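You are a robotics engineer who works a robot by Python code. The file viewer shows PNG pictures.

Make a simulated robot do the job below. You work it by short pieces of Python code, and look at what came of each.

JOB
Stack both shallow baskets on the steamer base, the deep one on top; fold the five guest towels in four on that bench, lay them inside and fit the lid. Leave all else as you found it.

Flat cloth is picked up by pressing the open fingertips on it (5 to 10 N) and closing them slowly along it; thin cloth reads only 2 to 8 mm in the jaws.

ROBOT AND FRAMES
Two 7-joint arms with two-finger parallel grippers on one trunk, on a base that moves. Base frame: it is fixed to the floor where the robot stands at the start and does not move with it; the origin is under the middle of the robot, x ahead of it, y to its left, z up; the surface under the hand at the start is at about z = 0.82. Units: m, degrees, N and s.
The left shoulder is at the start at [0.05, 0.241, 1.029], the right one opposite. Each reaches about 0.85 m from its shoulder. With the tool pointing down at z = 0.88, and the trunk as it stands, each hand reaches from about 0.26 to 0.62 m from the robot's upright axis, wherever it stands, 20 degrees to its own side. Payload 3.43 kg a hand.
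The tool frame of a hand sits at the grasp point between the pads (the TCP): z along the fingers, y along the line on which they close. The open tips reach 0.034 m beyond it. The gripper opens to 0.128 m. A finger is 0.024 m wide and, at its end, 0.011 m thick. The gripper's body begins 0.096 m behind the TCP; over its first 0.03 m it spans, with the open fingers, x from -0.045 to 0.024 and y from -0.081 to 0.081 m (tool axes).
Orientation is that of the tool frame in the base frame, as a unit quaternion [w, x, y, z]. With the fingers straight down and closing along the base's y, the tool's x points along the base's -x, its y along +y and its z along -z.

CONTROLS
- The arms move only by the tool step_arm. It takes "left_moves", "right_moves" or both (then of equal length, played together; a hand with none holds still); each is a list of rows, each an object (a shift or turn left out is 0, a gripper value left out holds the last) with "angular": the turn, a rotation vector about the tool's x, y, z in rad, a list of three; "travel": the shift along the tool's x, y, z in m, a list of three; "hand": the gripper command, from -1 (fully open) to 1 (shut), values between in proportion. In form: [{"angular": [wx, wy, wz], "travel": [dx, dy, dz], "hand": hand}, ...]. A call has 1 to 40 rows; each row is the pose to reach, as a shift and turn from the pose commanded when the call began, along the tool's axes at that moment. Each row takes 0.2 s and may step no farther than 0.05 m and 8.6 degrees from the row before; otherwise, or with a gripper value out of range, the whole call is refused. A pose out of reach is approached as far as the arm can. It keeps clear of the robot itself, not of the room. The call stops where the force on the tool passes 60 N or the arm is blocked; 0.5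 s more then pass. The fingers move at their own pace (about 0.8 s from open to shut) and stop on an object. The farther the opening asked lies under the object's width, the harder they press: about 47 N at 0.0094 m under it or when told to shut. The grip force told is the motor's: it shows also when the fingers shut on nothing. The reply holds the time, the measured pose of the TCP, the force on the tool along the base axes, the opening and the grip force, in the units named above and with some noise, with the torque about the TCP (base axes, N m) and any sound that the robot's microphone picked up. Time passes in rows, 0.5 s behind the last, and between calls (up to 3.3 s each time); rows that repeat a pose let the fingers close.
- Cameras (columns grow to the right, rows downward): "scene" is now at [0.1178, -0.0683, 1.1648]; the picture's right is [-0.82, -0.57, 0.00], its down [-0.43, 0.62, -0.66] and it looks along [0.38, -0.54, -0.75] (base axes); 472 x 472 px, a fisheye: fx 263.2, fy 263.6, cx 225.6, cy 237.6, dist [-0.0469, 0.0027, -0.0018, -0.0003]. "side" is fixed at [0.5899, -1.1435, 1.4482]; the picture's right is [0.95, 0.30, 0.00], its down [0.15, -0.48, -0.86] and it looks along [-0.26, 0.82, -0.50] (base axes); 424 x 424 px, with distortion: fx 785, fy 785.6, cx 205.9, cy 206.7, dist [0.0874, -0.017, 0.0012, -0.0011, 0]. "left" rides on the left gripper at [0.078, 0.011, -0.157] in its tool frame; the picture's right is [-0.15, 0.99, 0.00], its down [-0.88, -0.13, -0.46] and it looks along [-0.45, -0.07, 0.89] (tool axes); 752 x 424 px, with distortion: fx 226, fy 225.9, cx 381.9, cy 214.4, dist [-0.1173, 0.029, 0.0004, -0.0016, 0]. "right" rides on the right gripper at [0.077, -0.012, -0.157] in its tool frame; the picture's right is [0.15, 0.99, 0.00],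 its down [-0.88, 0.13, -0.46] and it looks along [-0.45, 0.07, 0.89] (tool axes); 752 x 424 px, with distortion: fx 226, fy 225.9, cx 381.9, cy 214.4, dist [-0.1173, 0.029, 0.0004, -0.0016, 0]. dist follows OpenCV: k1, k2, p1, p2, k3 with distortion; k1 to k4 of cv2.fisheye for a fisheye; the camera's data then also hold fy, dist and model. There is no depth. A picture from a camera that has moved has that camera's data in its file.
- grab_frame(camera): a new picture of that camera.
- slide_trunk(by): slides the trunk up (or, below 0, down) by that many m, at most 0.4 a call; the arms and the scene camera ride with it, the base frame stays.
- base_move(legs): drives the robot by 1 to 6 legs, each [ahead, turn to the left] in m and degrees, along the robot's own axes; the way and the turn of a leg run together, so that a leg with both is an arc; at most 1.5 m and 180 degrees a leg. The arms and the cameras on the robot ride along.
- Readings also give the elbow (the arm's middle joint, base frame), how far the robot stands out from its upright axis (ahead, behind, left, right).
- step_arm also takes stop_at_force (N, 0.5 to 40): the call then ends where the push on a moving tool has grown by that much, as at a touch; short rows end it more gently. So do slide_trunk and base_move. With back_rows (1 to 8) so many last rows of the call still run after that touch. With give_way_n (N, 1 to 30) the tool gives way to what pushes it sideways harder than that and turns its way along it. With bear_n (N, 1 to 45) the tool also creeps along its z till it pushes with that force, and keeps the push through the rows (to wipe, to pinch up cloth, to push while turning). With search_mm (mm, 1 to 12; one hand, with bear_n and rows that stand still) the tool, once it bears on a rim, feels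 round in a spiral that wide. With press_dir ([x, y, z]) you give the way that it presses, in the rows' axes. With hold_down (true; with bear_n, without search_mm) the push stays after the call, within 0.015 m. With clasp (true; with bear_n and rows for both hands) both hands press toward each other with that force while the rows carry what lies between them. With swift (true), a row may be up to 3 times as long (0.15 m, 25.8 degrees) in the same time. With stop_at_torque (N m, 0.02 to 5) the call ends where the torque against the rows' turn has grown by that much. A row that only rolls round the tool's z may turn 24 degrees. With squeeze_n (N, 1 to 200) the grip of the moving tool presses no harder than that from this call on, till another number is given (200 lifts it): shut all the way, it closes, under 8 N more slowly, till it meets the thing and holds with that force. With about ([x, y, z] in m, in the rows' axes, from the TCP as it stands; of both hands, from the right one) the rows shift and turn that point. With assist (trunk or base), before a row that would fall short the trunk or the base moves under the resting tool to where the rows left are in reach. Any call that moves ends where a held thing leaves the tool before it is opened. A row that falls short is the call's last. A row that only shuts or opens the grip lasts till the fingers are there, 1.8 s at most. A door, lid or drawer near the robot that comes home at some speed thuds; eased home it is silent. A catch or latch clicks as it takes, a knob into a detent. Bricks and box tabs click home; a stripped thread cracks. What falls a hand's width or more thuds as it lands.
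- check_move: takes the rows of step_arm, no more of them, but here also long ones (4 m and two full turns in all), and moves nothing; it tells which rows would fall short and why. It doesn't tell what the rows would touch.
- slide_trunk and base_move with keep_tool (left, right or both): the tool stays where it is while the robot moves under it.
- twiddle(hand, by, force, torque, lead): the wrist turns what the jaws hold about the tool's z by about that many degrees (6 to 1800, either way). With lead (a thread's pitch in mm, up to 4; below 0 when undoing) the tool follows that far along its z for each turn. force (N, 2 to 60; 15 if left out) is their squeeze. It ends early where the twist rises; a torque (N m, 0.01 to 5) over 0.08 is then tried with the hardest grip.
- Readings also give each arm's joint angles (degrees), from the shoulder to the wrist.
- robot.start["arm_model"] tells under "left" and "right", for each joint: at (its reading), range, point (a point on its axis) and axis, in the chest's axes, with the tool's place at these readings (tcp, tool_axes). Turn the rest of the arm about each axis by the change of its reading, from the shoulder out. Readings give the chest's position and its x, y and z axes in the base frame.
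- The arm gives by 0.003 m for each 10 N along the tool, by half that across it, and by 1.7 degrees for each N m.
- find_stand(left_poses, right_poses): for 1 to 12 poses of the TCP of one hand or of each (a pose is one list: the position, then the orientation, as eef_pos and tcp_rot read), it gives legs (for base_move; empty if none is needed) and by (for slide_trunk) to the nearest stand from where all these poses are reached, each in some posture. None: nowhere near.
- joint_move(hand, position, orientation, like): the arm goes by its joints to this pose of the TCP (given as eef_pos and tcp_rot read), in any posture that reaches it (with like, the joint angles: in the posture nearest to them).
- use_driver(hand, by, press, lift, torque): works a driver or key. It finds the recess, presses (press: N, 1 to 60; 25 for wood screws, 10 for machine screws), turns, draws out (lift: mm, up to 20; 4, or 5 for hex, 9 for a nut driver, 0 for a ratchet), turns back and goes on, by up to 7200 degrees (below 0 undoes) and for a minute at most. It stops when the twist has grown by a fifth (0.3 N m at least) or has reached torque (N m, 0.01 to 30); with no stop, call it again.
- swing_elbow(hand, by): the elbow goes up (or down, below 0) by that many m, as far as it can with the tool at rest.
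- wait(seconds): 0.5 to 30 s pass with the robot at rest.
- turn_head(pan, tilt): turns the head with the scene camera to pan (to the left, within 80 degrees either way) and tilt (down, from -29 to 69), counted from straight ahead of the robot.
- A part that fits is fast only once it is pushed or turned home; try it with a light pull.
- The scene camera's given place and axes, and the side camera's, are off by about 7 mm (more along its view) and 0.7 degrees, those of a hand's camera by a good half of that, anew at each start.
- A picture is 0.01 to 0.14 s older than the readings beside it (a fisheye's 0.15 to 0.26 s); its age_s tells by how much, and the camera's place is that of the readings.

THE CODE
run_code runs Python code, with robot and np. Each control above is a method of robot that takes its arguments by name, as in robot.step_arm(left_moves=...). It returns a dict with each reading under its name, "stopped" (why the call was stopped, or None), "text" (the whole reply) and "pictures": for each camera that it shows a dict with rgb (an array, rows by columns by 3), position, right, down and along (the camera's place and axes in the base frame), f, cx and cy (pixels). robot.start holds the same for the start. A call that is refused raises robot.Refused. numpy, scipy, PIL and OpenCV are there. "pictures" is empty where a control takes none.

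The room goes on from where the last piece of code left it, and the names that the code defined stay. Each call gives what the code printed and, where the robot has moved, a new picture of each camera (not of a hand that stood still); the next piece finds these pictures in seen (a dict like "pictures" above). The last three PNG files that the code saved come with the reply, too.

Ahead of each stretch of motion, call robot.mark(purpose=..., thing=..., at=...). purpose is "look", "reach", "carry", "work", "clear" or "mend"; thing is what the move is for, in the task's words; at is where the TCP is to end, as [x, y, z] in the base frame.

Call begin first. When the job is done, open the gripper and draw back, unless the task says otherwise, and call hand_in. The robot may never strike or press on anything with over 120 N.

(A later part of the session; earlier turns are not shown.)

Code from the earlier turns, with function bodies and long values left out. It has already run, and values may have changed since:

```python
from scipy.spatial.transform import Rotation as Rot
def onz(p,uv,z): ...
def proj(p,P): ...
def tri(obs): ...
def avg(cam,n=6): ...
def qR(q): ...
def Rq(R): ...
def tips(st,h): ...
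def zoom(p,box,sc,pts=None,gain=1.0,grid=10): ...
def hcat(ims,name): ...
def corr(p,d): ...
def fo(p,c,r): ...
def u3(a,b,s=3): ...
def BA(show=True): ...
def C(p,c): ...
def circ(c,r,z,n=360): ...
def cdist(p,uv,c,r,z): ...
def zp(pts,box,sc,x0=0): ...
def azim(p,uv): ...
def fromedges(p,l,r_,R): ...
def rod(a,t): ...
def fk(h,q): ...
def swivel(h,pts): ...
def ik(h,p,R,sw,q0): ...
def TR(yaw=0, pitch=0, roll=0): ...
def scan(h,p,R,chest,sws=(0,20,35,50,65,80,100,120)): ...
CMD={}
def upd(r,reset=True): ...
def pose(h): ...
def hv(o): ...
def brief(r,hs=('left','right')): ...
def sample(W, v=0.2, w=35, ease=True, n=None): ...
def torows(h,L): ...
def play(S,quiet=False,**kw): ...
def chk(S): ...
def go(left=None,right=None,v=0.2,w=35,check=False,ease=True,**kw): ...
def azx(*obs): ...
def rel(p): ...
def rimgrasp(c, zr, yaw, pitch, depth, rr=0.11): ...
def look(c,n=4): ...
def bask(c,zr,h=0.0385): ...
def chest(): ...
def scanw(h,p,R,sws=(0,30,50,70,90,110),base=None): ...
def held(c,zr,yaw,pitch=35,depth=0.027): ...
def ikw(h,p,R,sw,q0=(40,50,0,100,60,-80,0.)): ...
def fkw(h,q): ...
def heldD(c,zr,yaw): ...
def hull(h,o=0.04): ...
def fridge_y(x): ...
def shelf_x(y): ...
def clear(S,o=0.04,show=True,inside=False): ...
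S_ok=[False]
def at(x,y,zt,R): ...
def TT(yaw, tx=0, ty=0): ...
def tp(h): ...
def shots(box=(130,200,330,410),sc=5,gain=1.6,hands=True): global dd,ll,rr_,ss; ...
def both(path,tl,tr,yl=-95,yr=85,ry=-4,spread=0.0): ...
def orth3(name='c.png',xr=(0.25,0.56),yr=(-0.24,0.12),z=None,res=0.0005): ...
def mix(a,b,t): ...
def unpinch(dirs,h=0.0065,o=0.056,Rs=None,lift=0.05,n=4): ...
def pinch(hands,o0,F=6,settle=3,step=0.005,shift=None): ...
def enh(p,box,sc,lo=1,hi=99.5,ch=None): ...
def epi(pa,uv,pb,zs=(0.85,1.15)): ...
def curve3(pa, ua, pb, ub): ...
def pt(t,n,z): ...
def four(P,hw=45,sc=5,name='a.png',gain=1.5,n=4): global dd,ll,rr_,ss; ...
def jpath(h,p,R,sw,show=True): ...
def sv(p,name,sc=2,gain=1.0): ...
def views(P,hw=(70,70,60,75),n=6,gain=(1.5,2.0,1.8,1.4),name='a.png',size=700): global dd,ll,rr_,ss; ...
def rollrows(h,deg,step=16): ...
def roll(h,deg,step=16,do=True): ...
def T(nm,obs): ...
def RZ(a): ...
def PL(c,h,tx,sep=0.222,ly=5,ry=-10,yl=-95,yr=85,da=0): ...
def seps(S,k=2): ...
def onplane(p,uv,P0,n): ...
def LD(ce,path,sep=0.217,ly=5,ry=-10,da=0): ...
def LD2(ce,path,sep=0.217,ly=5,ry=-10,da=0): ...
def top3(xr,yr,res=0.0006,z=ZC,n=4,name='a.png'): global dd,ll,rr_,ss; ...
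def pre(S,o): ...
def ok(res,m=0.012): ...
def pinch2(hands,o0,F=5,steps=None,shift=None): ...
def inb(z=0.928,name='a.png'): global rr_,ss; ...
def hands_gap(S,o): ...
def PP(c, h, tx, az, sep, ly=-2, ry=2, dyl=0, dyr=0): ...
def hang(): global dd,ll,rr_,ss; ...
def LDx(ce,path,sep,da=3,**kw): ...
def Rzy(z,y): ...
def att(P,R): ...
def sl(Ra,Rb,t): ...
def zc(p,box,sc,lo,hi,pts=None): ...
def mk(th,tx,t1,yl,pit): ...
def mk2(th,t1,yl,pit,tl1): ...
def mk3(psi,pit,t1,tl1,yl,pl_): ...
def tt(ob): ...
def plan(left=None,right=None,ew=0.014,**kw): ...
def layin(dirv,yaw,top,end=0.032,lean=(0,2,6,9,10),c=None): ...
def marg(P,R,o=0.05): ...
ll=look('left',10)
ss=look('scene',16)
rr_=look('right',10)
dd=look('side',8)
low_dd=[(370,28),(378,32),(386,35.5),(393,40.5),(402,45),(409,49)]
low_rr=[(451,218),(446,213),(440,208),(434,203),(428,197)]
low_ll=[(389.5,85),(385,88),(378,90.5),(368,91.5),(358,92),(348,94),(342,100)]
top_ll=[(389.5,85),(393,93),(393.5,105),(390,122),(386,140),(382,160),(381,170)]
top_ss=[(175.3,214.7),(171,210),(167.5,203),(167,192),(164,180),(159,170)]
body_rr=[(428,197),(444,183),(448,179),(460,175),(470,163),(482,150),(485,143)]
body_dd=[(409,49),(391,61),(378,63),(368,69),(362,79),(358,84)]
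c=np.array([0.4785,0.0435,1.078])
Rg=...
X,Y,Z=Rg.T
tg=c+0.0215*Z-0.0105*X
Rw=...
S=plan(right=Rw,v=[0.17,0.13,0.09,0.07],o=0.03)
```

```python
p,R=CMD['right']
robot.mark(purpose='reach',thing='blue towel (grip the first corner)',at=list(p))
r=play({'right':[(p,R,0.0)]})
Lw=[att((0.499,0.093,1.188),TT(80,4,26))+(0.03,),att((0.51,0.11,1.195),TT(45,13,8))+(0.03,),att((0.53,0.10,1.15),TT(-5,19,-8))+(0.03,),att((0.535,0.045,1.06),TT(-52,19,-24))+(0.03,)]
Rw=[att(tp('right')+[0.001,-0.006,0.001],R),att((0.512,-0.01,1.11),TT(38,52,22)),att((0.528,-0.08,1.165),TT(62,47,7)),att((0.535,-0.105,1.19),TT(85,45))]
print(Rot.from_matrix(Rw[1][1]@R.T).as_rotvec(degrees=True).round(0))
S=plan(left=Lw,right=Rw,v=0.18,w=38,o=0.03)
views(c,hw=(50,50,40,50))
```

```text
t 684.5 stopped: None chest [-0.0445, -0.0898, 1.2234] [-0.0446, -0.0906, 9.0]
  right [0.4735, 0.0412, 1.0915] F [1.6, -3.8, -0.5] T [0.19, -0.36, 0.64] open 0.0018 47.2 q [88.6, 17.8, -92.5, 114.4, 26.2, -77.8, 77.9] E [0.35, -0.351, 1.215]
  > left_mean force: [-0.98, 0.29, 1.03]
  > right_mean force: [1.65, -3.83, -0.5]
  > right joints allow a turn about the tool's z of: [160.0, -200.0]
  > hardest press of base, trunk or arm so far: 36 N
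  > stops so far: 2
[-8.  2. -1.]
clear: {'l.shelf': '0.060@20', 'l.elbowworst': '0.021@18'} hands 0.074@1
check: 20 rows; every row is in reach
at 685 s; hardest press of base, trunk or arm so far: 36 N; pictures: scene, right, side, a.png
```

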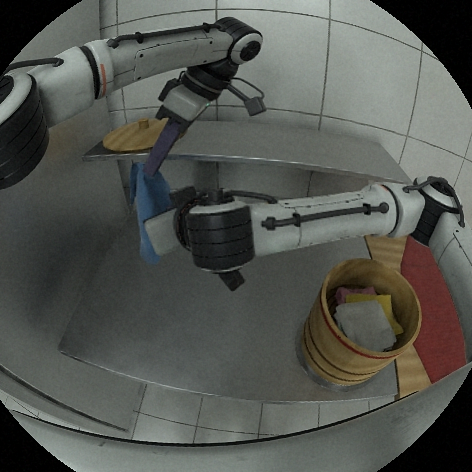

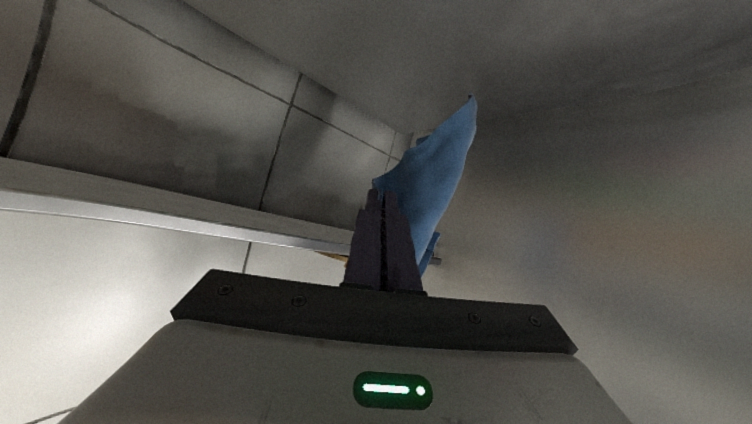

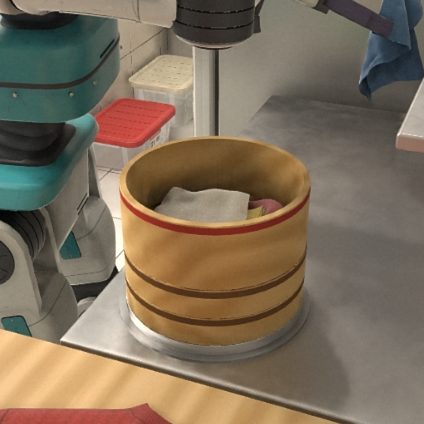

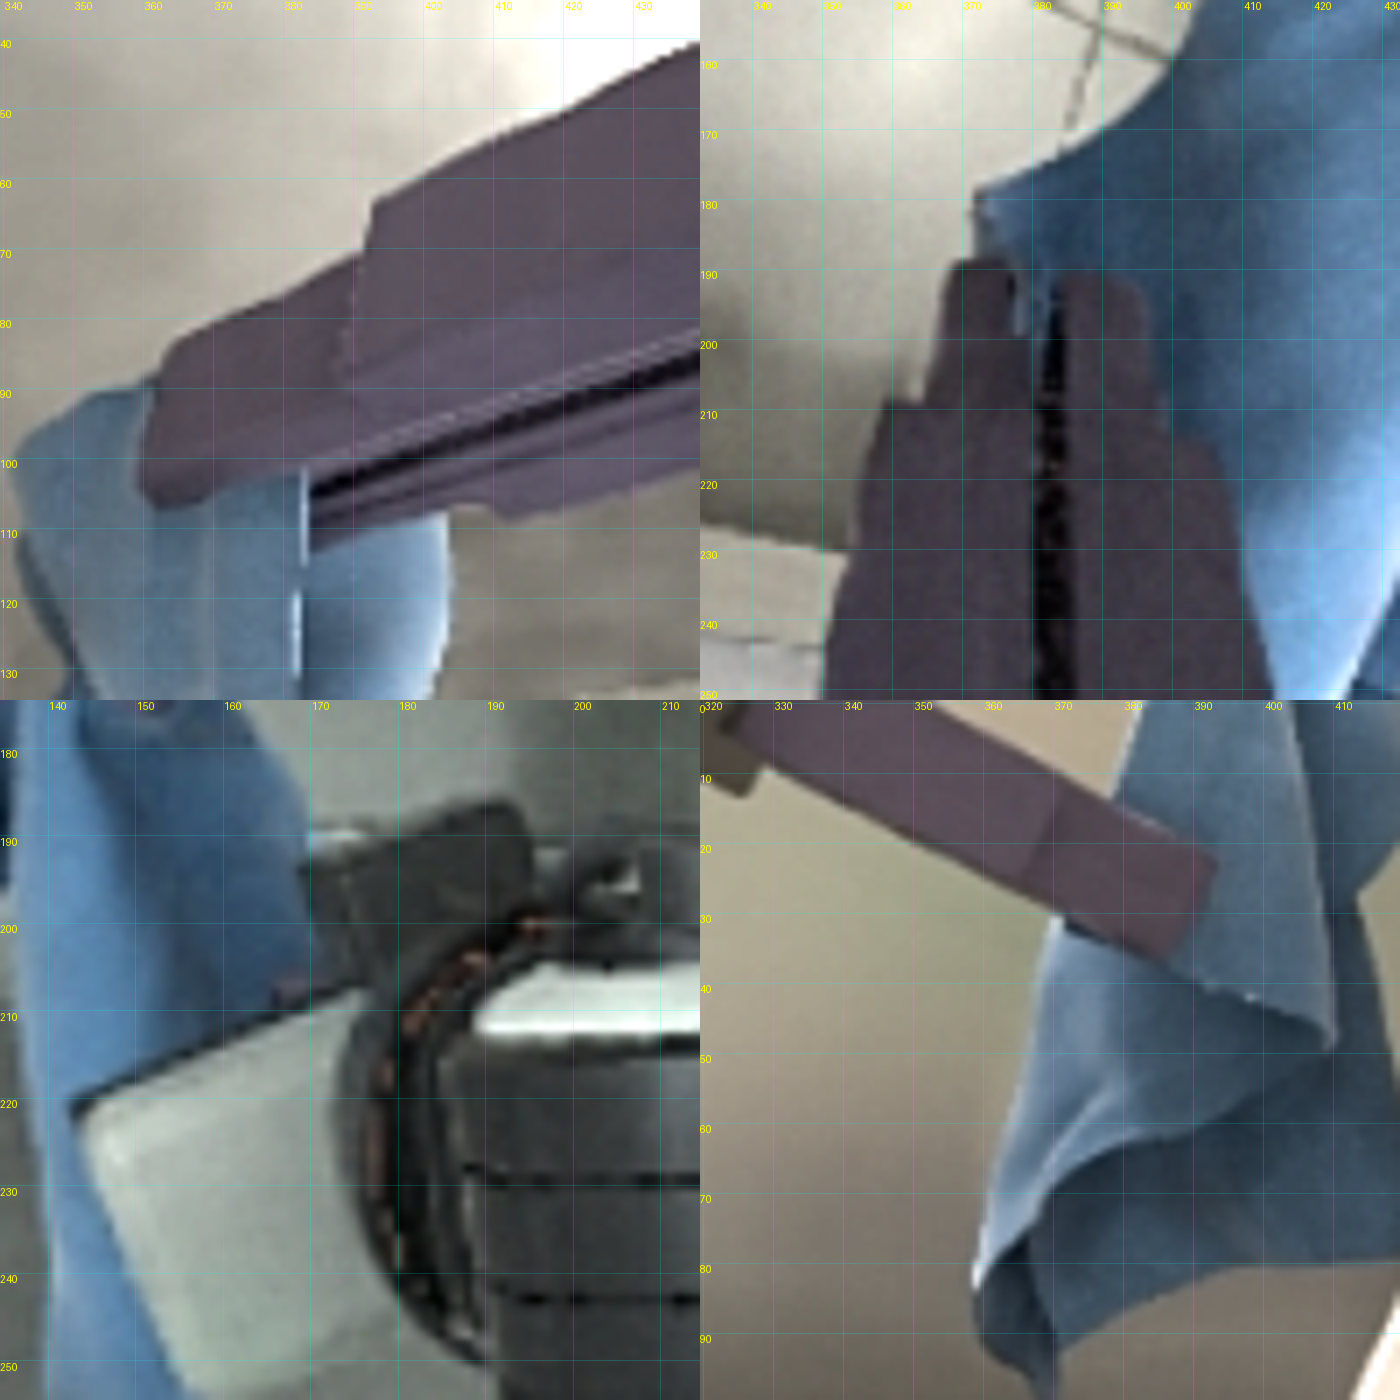

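```python
S=plan(left=Lw,right=Rw,v=0.18,w=38,o=0.03)
if S_ok[0]:
    pl,Rl=CMD['left']; pr,Rr=CMD['right']
    S['left']=[(pl,Rl,0.03)]+S['left']; S['right']=[(pr,Rr,None)]+S['right']
    robot.mark(purpose='work',thing='blue towel (hang it by the first corner)',at=list(Rw[-1][0]))
    play(S)
    views(np.array([0.54,-0.09,1.02]),hw=(110,110,80,110))
```

```text
clear: {'l.shelf': '0.060@20', 'l.elbowworst': '0.021@18'} hands 0.074@1
check: 20 rows; every row is in reach
t 689.6 stopped: None chest [-0.0446, -0.0899, 1.223] [-0.0446, -0.0906, 9.0]
  left [0.5244, 0.0587, 1.0898] F [0.0, 0.4, 1.3] T [0.09, 0.13, -0.01] open 0.0299 0.0 q [94.6, 31.6, -84.3, 82.8, 97.3, -67.9, -9.3] E [0.218, 0.341, 1.247]
  right [0.512, -0.1059, 1.2128] F [-0.6, -3.0, -2.2] T [0.46, -0.66, 0.36] open 0.0018 47.1 q [117.3, 26.7, -92.4, 104.6, 71.3, -90.2, 0.3] E [0.311, -0.403, 1.353]
  > left joints allow a turn about the tool's z of: [160.0, -180.0]
  > right joints allow a turn about the tool's z of: [180.0, -170.0]
  > hardest press of base, trunk or arm so far: 36 N
  > stops so far: 2
at 691 s; hardest press of base, trunk or arm so far: 36 N; pictures: scene, right, left, side, a.png
```

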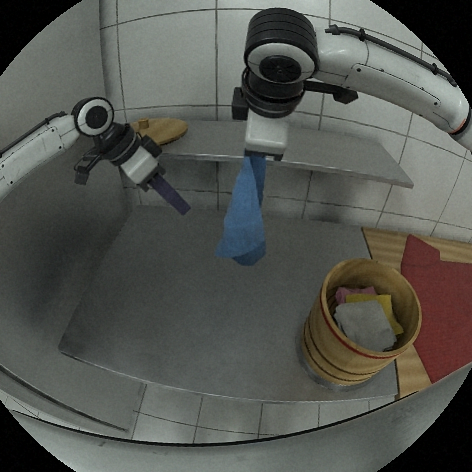

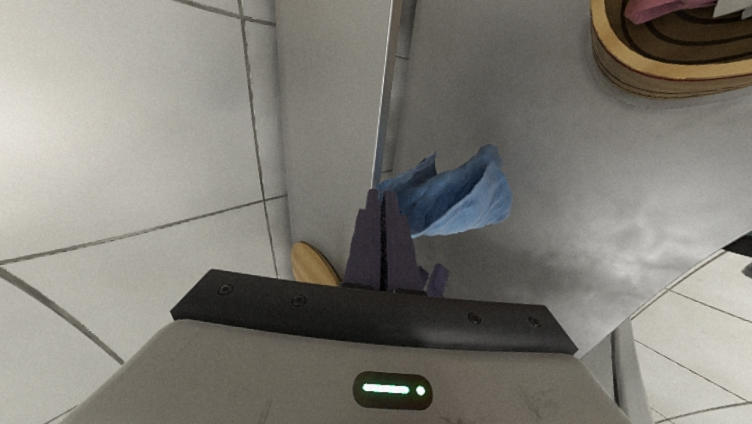

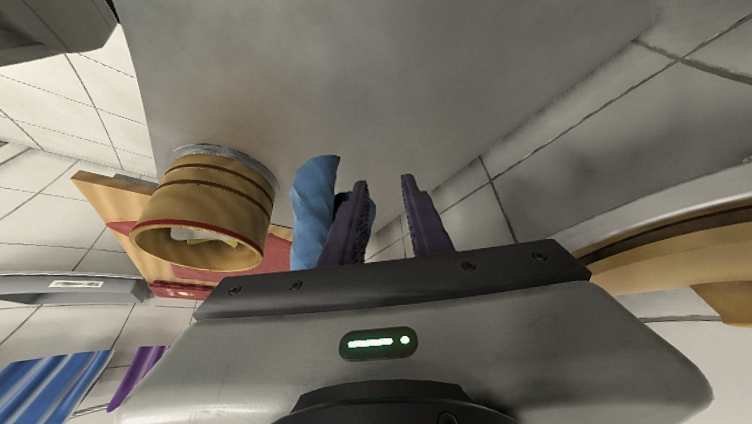

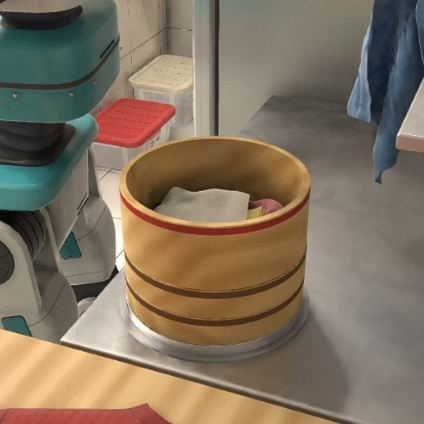

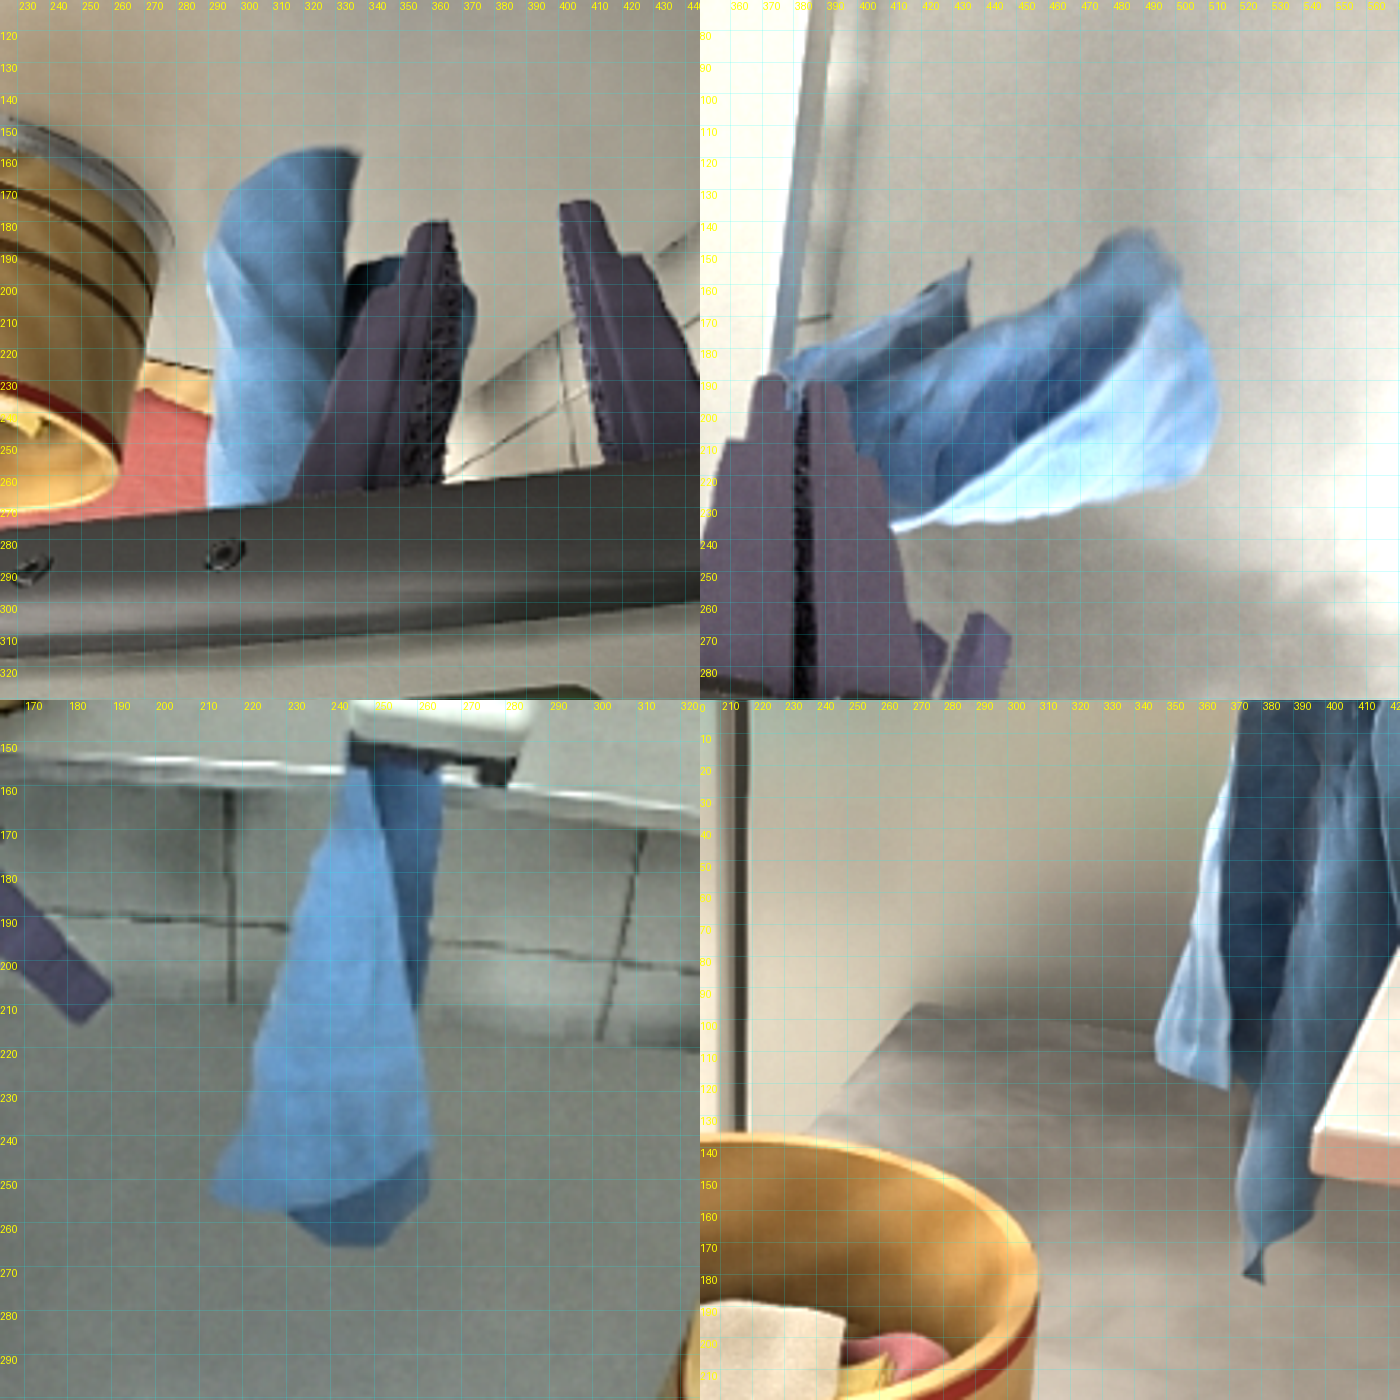

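```python
ll=look('left',10); ss=look('scene',16); rr_=look('right',10); dd=look('side',8)
hcat([zc(ss,(200,190,275,275),11,20,140),zc(ll,(280,140,385,270),9,10,170)],'a.png')
hcat([zc(rr_,(400,135,525,250),9,20,190),zc(dd,(335,20,424,190),7,10,190)],'b.png')
```

```text
at 693 s; hardest press of base, trunk or arm so far: 36 N; pictures: a.png, b.png
```

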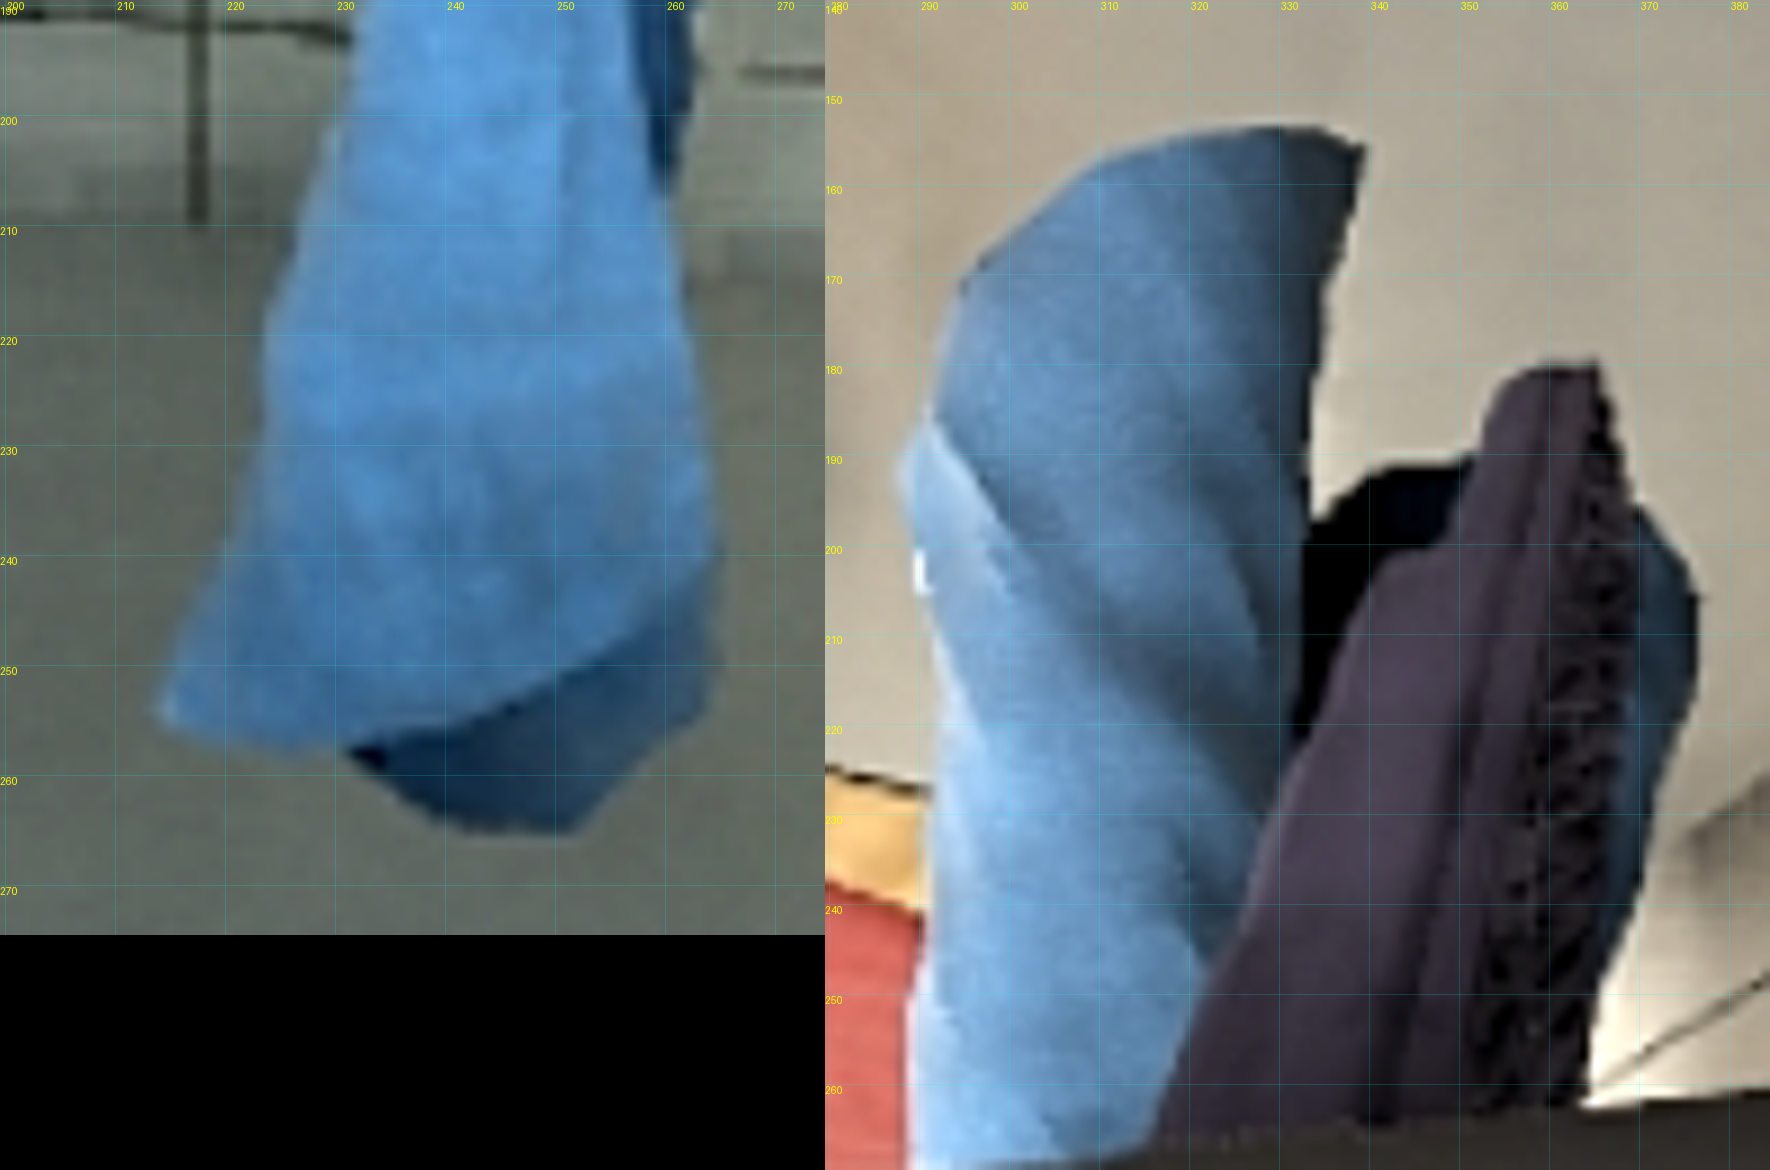

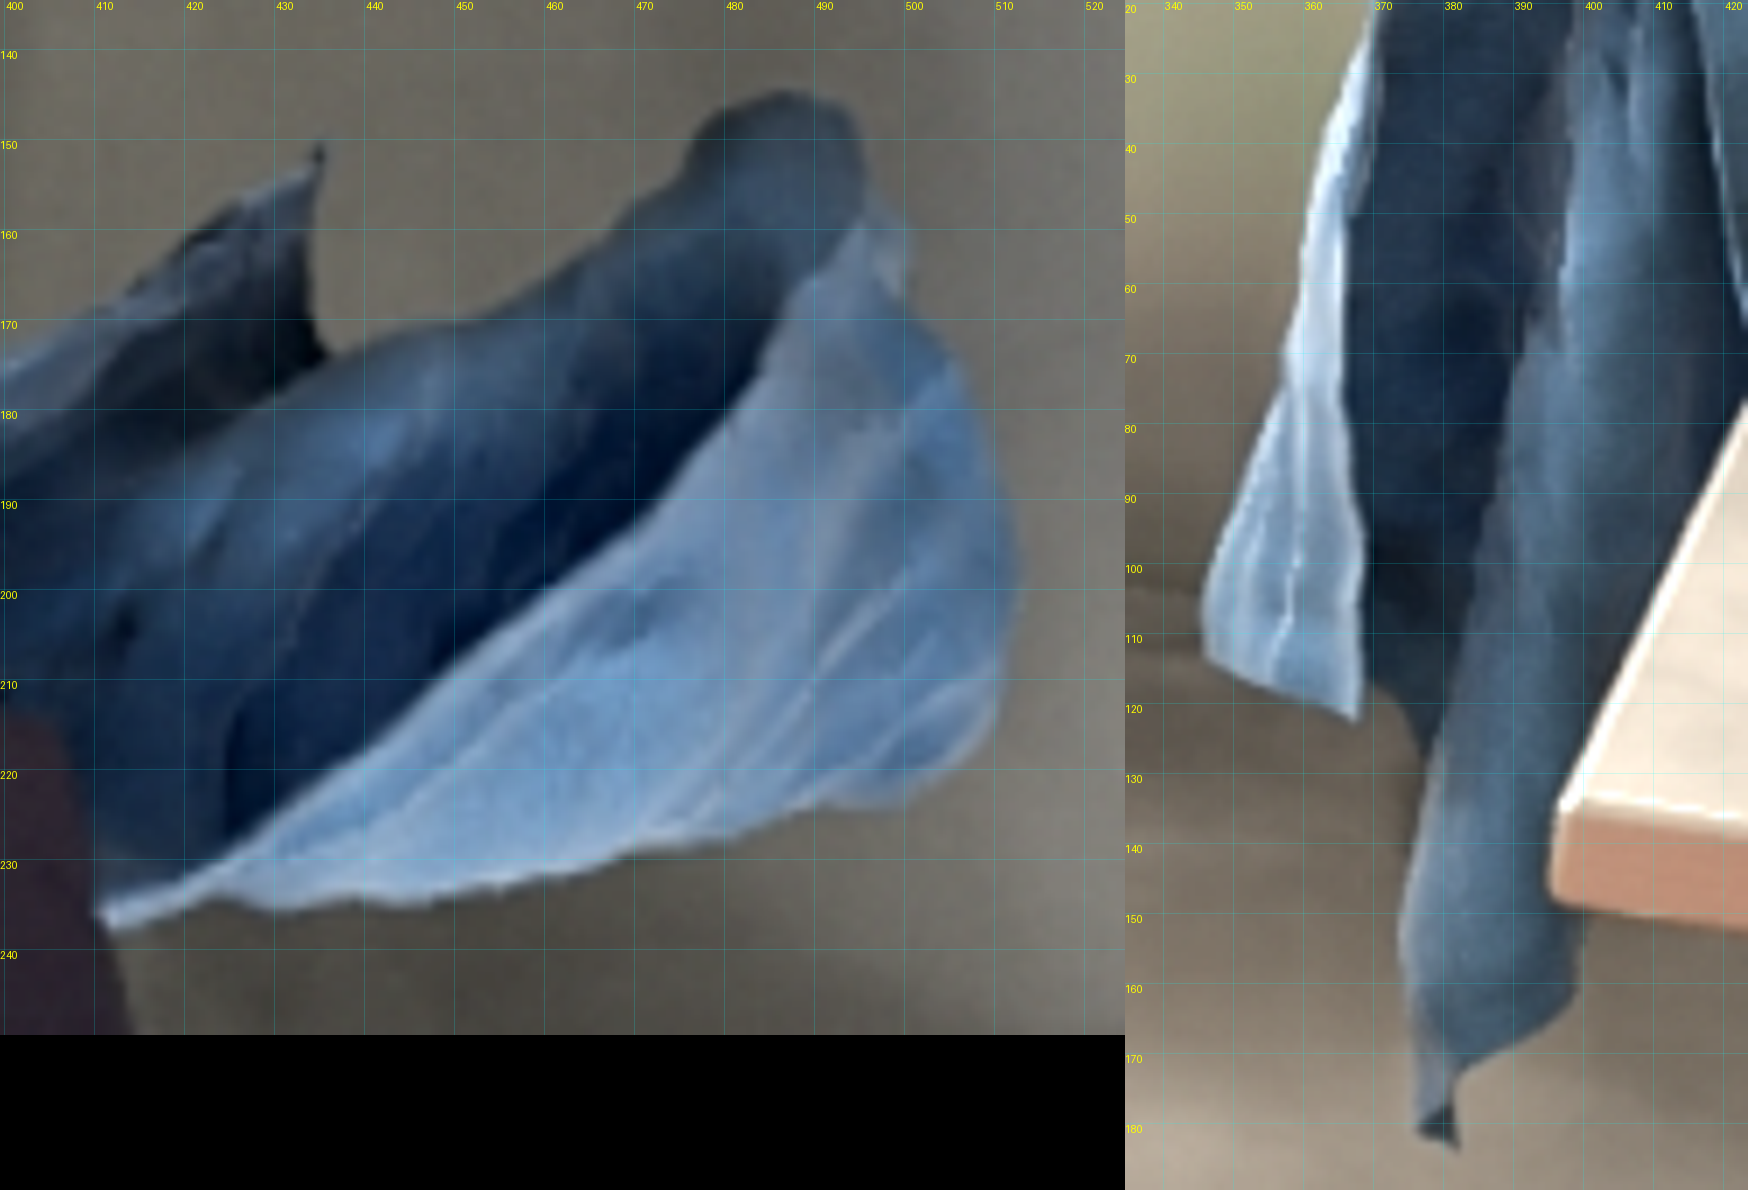

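```python
pB=T('B',[(rr_,(495,159)),(dd,(367,122)),(ss,(265,240)),(ll,(290,186))])
T('fold',[(ss,(213.5,254)),(ll,(322,247))])
T('diag',[(ll,(339.5,156)),(dd,(382,183))])
T('other',[(rr_,(435,150.5)),(ll,(352,190))])
low_ss=[(265,240),(255,248),(245,254),(235,257),(225,258),(213.5,254)]
low_ll=[(290,186),(296,194),(303,204),(312,216),(321,226),(329,234)]
low_rr=[(495,159),(499,168),(506,177),(511,192),(511,208),(506,219),(499,224)]
print(curve3(ss,low_ss,rr_,low_rr))
top_rr=[(495,159),(485,172),(472,191),(455,205),(440,219),(424,231)]
top_dd=[(367,122),(368,100),(365,75),(366,50),(370,25),(371,0)]
print(curve3(dd,top_dd,rr_,top_rr))
print(tp('right'),tp('left'))
```

```text
B [ 0.4983 -0.1207  0.9866] [0.0138 0.0099 0.0189 0.0368] | ll [303.  206.9] rr [502.6 165.3] ss [259.1 246.8] dd [362.6 127.7]
fold [ 0.4731 -0.0357  1.0531] [0.0479 0.0479] | ll [293.8 212. ] rr [486.4 240.8] ss [217.4 228.7] dd [357.5  59.9]
diag [ 0.5369 -0.0864  0.887 ] [0.0051 0.0051] | ll [336.7 155. ] rr [494.4 171.5] ss [241.3 264. ] dd [385.6 182.6]
other [ 0.6019 -0.1126  0.9483] [0.0284 0.0284] | ll [364.1 200.3] rr [450.7 153.2] ss [253.3 228.6] dd [436.1 159.1]
[[ 0.5058 -0.1308  1.0007  0.0015]
 [ 0.5027 -0.1127  0.978   0.    ]
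 [ 0.4825 -0.0913  0.9791  0.    ]
 [ 0.4748 -0.0708  0.9768  0.    ]
 [ 0.4733 -0.0501  0.9739  0.    ]
 [ 0.4827 -0.0265  0.9731  0.0017]]
[[ 0.5054 -0.1297  1.0005  0.0012]
 [ 0.502  -0.1245  1.0301  0.    ]
 [ 0.4943 -0.1236  1.0649  0.    ]
 [ 0.4911 -0.1118  1.0953  0.    ]
 [ 0.492  -0.103   1.1266  0.    ]
 [ 0.4895 -0.0988  1.1582  0.    ]]
[ 0.53597851 -0.10594161  1.18869545] [0.53542949 0.04511357 1.06064937]
at 693 s; hardest press of base, trunk or arm so far: 36 N; pictures: none, as the robot has not moved
```

```python
import scipy.sparse as sp, scipy.sparse.linalg as spl, time
def mkcloth(N=15,Lc=0.25):
    g=np.linspace(0,Lc,N); UV=np.array([(u,v) for u in g for v in g]); idx=lambda i,j:i*N+j; Tr=[]
    for i in range(N-1):
        for j in range(N-1):
            a,b,c_,d=idx(i,j),idx(i+1,j),idx(i+1,j+1),idx(i,j+1)
            Tr+= [(a,b,c_),(a,c_,d)] if (i+j)%2==0 else [(a,b,d),(b,c_,d)]
    E={}
    for t in Tr:
        for k in range(3): E.setdefault(tuple(sorted((t[k],t[(k+1)%3]))),[]).append(t[(k+2)%3])
    ed=np.array(list(E)); L0=np.linalg.norm(UV[ed[:,0]]-UV[ed[:,1]],axis=1); n=N*N; Q=np.zeros((n,n)); A=(Lc/(N-1))**2/2
    cot=lambda a,b:(a@b)/abs(a[0]*b[1]-a[1]*b[0])
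    for (i,j),o in E.items():
        if len(o)==2:
            x0,x1,x2,x3=UV[i],UV[j],UV[o[0]],UV[o[1]]; e0,e1,e2,e3,e4=x1-x0,x2-x0,x3-x0,x2-x1,x3-x1
            c01,c02,c03,c04=cot(e0,e1),cot(e0,e2),cot(-e0,e3),cot(-e0,e4)
            K=np.array([c03+c04,c01+c02,-c01-c03,-c02-c04]); ii=[i,j,o[0],o[1]]; Q[np.ix_(ii,ii)]+=np.outer(K,K)/(2*A)
    m=np.zeros(n)
    for t in Tr: m[list(t)]+=A/3
    return dict(N=N,UV=UV,ed=ed,L0=L0,Q=sp.csr_matrix(Q),m=m,Tr=np.array(Tr))
def relax(M,x,fix,xf,cb,g=1.0,it=25,ks=6.0,mu=0.6):
    n=len(x); ed,L0,m=M['ed'],M['L0'],M['m']; Q3=sp.kron(M['Q']*cb**3,sp.eye(3)).tocsr(); x=x.copy(); x[fix]=xf
    free=np.setdiff1d(np.arange(n),fix); fd=(free[:,None]*3+np.arange(3)).ravel(); M3=sp.diags(np.repeat(m,3))
    def en(x):
        l=np.linalg.norm(x[ed[:,0]]-x[ed[:,1]],axis=1); y=(x-x[0]).ravel(); return .5*ks*((l-L0)**2).sum()+.5*y@(Q3@y)+g*m@x[:,2]
    for _ in range(it):
        d=x[ed[:,0]]-x[ed[:,1]]; l=np.linalg.norm(d,axis=1); u=d/l[:,None]; f=ks*(l-L0)[:,None]*u
        G=(Q3@(x-x[0]).ravel()).reshape(n,3); np.add.at(G,ed[:,0],f); np.add.at(G,ed[:,1],-f); G[:,2]+=g*m
        uu=u[:,:,None]*u[:,None,:]; Hb=ks*(uu+np.maximum(1-L0/l,0)[:,None,None]*(np.eye(3)-uu))
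        I=(ed[:,:,None]*3+np.arange(3)); rows=[];cols=[];vals=[]
        for a in(0,1):
            for b in(0,1):
                rows.append(np.repeat(I[:,a],3,axis=1).ravel()); cols.append(np.tile(I[:,b],(1,3)).ravel()); vals.append((Hb if a==b else -Hb).ravel())
        H=sp.csr_matrix((np.concatenate(vals),(np.concatenate(rows),np.concatenate(cols))),shape=(3*n,3*n))+Q3+M3*mu
        dx=np.zeros(3*n); dx[fd]=-spl.spsolve(H[fd][:,fd].tocsc(),G.ravel()[fd]); dx=dx.reshape(n,3); s=min(1,0.01/np.abs(dx).max()); e0=en(x)
        while en(x+s*dx)>e0 and s>1e-4: s*=.5
        x=x+s*dx
    return x
Mc=mkcloth(); 
def flat(P,R): 
    X,Y,Z=R.T; c0=np.array(P)-0.0215*Z+0.0105*X; return c0-np.outer(Mc['UV'][:,0],X)+np.outer(Mc['UV'][:,1],Z)
fixc=np.where((Mc['UV']<0.02).all(1))[0]
def desc(x):
    N=Mc['N']; G=x.reshape(N,N,3); B=G[-1,0]; e=G[-1,2]-B; D=G[0,-1]; eD=G[2,-1]-D
    return 'B %s points %.0f | diag %s | D %s points %.0f'%(B.round(3),np.degrees(np.arctan2(-e[1],-e[0]))%360,G[-1,-1].round(3),D.round(3),np.degrees(np.arctan2(-eD[1],-eD[0]))%360)
P0=(0.535,-0.105,1.19); X0={}
t0=time.time()
for cb in(0.014,0.02):
    x=flat(P0,TT(85,45)); xf=x[fixc]
    for g in(0.003,0.01,0.03,0.1,0.3,1): x=relax(Mc,x,fixc,xf,cb,g,it=40,ks=6*g,mu=0.6*g)
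    x=relax(Mc,x,fixc,xf,cb,1,it=100); X0[cb]=x; print(cb,desc(x),round(time.time()-t0,1))
```

```text
0.014 B [ 0.535 -0.172  0.982] points 315 | diag [ 0.553 -0.058  0.855] | D [ 0.463 -0.102  0.969] points 147 2.5
0.02 B [ 0.514 -0.193  0.989] points 298 | diag [ 0.534 -0.042  0.856] | D [ 0.503 -0.179  0.973] points 216 5.0
at 693 s; hardest press of base, trunk or arm so far: 36 N; pictures: none, as the robot has not moved
```

```python
def follow(x,cb,Ra,Rb,n=10,it=22):
    for t in np.linspace(0,1,n+1)[1:]:
        x=relax(Mc,x,fixc,flat(P0,sl(Ra,Rb,t))[fixc],cb,1,it=it)
    return relax(Mc,x,fixc,flat(P0,Rb)[fixc],cb,1,it=80)
for nm,Rb in [('90,5,-30',TT(90,5,-30)),('85,25,-30',TT(85,25,-30)),('90,-5,-40',TT(90,-5,-40)),('135,90',TT(135,90)),('180,90',TT(180,90)),('205,90',TT(205,90))]:
    for cb in X0:
        x=follow(X0[cb],cb,TT(85,45),Rb); print(nm,cb,desc(x))
```

```text
90,5,-30 0.014 B [ 0.515 -0.147  0.982] points 297 | diag [ 0.567 -0.07   0.853] | D [ 0.457 -0.094  0.976] points 135
90,5,-30 0.02 B [ 0.447 -0.121  0.989] points 243 | diag [ 0.58  -0.072  0.854] | D [ 0.44  -0.138  0.982] points 169
85,25,-30 0.014 B [ 0.507 -0.155  0.98 ] points 293 | diag [ 0.568 -0.071  0.852] | D [ 0.456 -0.092  0.974] points 138
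85,25,-30 0.02 B [ 0.448 -0.137  0.986] points 248 | diag [ 0.577 -0.069  0.853] | D [ 0.445 -0.135  0.978] points 167
90,-5,-40 0.014 B [ 0.49  -0.133  0.979] points 270 | diag [ 0.572 -0.09   0.851] | D [ 0.473 -0.071  0.977] points 107
90,-5,-40 0.02 B [ 0.439 -0.089  0.987] points 220 | diag [ 0.584 -0.092  0.852] | D [ 0.434 -0.117  0.985] points 152
135,90 0.014 B [ 0.521 -0.171  0.962] points 297 | diag [ 0.572 -0.081  0.846] | D [ 0.458 -0.095  0.974] points 132
135,90 0.02 B [ 0.481 -0.165  0.963] points 269 | diag [ 0.579 -0.078  0.847] | D [ 0.445 -0.146  0.978] points 170
180,90 0.014 B [ 0.49  -0.153  0.955] points 269 | diag [ 0.571 -0.134  0.848] | D [ 0.523 -0.055  0.979] points 63
180,90 0.02 B [ 0.468 -0.155  0.959] points 253 | diag [ 0.588 -0.107  0.849] | D [ 0.454 -0.113  0.985] points 137
205,90 0.014 B [ 0.471 -0.121  0.954] points 125 | diag [ 0.543 -0.055  0.849] | D [ 0.472 -0.071  0.975] points 133
205,90 0.02 B [ 0.519 -0.225  0.976] points 269 | diag [ 0.532 -0.046  0.849] | D [ 0.526 -0.172  0.983] points 219
at 693 s; hardest press of base, trunk or arm so far: 36 N; pictures: none, as the robot has not moved
```

```python
def scan(o,nm,d=0):
    if isinstance(o,np.ndarray) and o.shape==(3,3) and abs(np.linalg.det(o)-1)<1e-3:
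        if o[0,2]>0.9 and o[2,0]>0.5: print(nm,'X',o[:,0].round(2),'Z',o[:,2].round(2))
    elif isinstance(o,(list,tuple)) and d<3 and len(o)<12:
        for i,e in enumerate(o): scan(e,f'{nm}[{i}]',d+1)
for k,v in list(globals().items()):
    if not k.startswith('__'): scan(v,k)
print('D ray',[onz(rr_,(435,150.5),z).round(3) for z in (0.97,0.985,1.0)])
for uv in [(487,145),(477,150),(500,160),(436,174)]: print(uv,[onz(rr_,uv,z).round(3) for z in (0.89,0.91,0.93,0.96)])
Mc=mkcloth(15,0.24); fixc=np.where((Mc['UV']<0.02).all(1))[0]
b1=np.array([(0.5058,-0.131,1.0),(0.5027,-0.113,0.978),(0.4825,-0.091,0.979),(0.4748,-0.071,0.977),(0.4733,-0.05,0.974),(0.4827,-0.0265,0.973),(0.51,-0.03,0.955),(0.52,-0.06,0.94),(0.51,-0.085,0.92),(0.52,-0.11,0.90),(0.535,-0.10,0.885)])
b2=np.array([(0.585,-0.14,0.98),(0.595,-0.11,0.97),(0.605,-0.075,0.96),(0.59,-0.05,0.95),(0.565,-0.06,0.935),(0.56,-0.085,0.91),(0.535,-0.10,0.885)])
def along(b,t):
    s=np.r_[0,np.cumsum(np.linalg.norm(np.diff(b,axis=0),axis=1))]; s/=s[-1]; return np.array([np.interp(t,s,b[:,k]) for k in range(3)])
xf0=flat(P0,TT(85,45)); xi=[]
for (u,v),pf in zip(Mc['UV'],xf0):
    mx=max(u,v,1e-9); b=along(b1,v/mx) if u>=v else along(b2,u/mx); ap=np.array([0.535,-0.092,1.2]); q=ap+(b-ap)*mx/0.24; w=np.clip((mx-0.018)/0.05,0,1); xi.append(w*q+(1-w)*pf)
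xi=np.array(xi); X1={}
for cb in(0.011,0.014,0.018,0.023):
    x=relax(Mc,xi,fixc,xf0[fixc],cb,1,it=30,mu=20); x=relax(Mc,x,fixc,xf0[fixc],cb,1,it=200); X1[cb]=x; print(cb,desc(x))
```

```text
Rb X [0.   0.42 0.91] Z [ 1.  0. -0.]
Rr1 X [0.05 0.34 0.94] Z [ 0.99 -0.14 -0.  ]
D ray [array([[ 0.622, -0.115,  0.97 ]]), array([[ 0.613, -0.118,  0.985]]), array([[ 0.604, -0.121,  1.   ]])]
(487, 145) [array([[ 0.561, -0.131,  0.89 ]]), array([[ 0.554, -0.134,  0.91 ]]), array([[ 0.547, -0.136,  0.93 ]]), array([[ 0.536, -0.14 ,  0.96 ]])]
(477, 150) [array([[ 0.578, -0.118,  0.89 ]]), array([[ 0.57 , -0.122,  0.91 ]]), array([[ 0.562, -0.125,  0.93 ]]), array([[ 0.551, -0.13 ,  0.96 ]])]
(500, 160) [array([[ 0.531, -0.11 ,  0.89 ]]), array([[ 0.526, -0.114,  0.91 ]]), array([[ 0.52 , -0.117,  0.93 ]]), array([[ 0.511, -0.122,  0.96 ]])]
(436, 174) [array([[ 0.659, -0.049,  0.89 ]]), array([[ 0.647, -0.055,  0.91 ]]), array([[ 0.636, -0.062,  0.93 ]]), array([[ 0.618, -0.071,  0.96 ]])]
0.011 B [ 0.553 -0.151  0.989] points 342 | diag [ 0.549 -0.062  0.869] | D [ 0.475 -0.088  0.978] points 129
0.014 B [ 0.53  -0.172  0.991] points 311 | diag [ 0.552 -0.06   0.869] | D [ 0.464 -0.106  0.979] points 151
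0.018 B [ 0.524 -0.187  0.997] points 304 | diag [ 0.533 -0.045  0.87 ] | D [ 0.498 -0.173  0.982] points 214
0.023 B [ 0.48  -0.193  1.003] points 280 | diag [ 0.533 -0.045  0.87 ] | D [ 0.53  -0.19   0.986] points 229
at 693 s; hardest press of base, trunk or arm so far: 36 N; pictures: none, as the robot has not moved
```

```python
Rr1=RZ(-8)@TT(204,90)
Rw=[att((0.538,-0.12,1.212),sl(CMD['right'][1],Rr1,0.5)),att((0.538,-0.135,1.235),Rr1)]
S=plan(right=Rw,v=0.15,w=38,o=0.004)
if S_ok[0]:
    robot.mark(purpose='work',thing='blue towel (turn its second corner to the left hand)',at=list(Rw[-1][0]))
    play(S)
    views(np.array([0.54,-0.12,1.03]),hw=(110,110,80,110))
    views(np.array([0.54,-0.12,1.03]),hw=(110,110,80,110))
```

```text
clear: {} hands 0.049@11
check: 17 rows; every row is in reach
t 697.3 stopped: None chest [-0.0445, -0.0898, 1.2234] [-0.0446, -0.0906, 9.0]
  right [0.505, -0.1307, 1.2339] F [0.3, -5.3, -2.1] T [-0.02, -0.72, 0.98] open 0.0018 47.2 q [137.7, 7.7, -131.6, 124.3, 41.8, -96.2, -67.5] E [0.26, -0.315, 1.443]
  > right joints allow a turn about the tool's z of: [350.0, -120.0]
  > hardest press of base, trunk or arm so far: 36 N
  > stops so far: 2
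at 700 s; hardest press of base, trunk or arm so far: 36 N; pictures: scene, right, side, a.png
```

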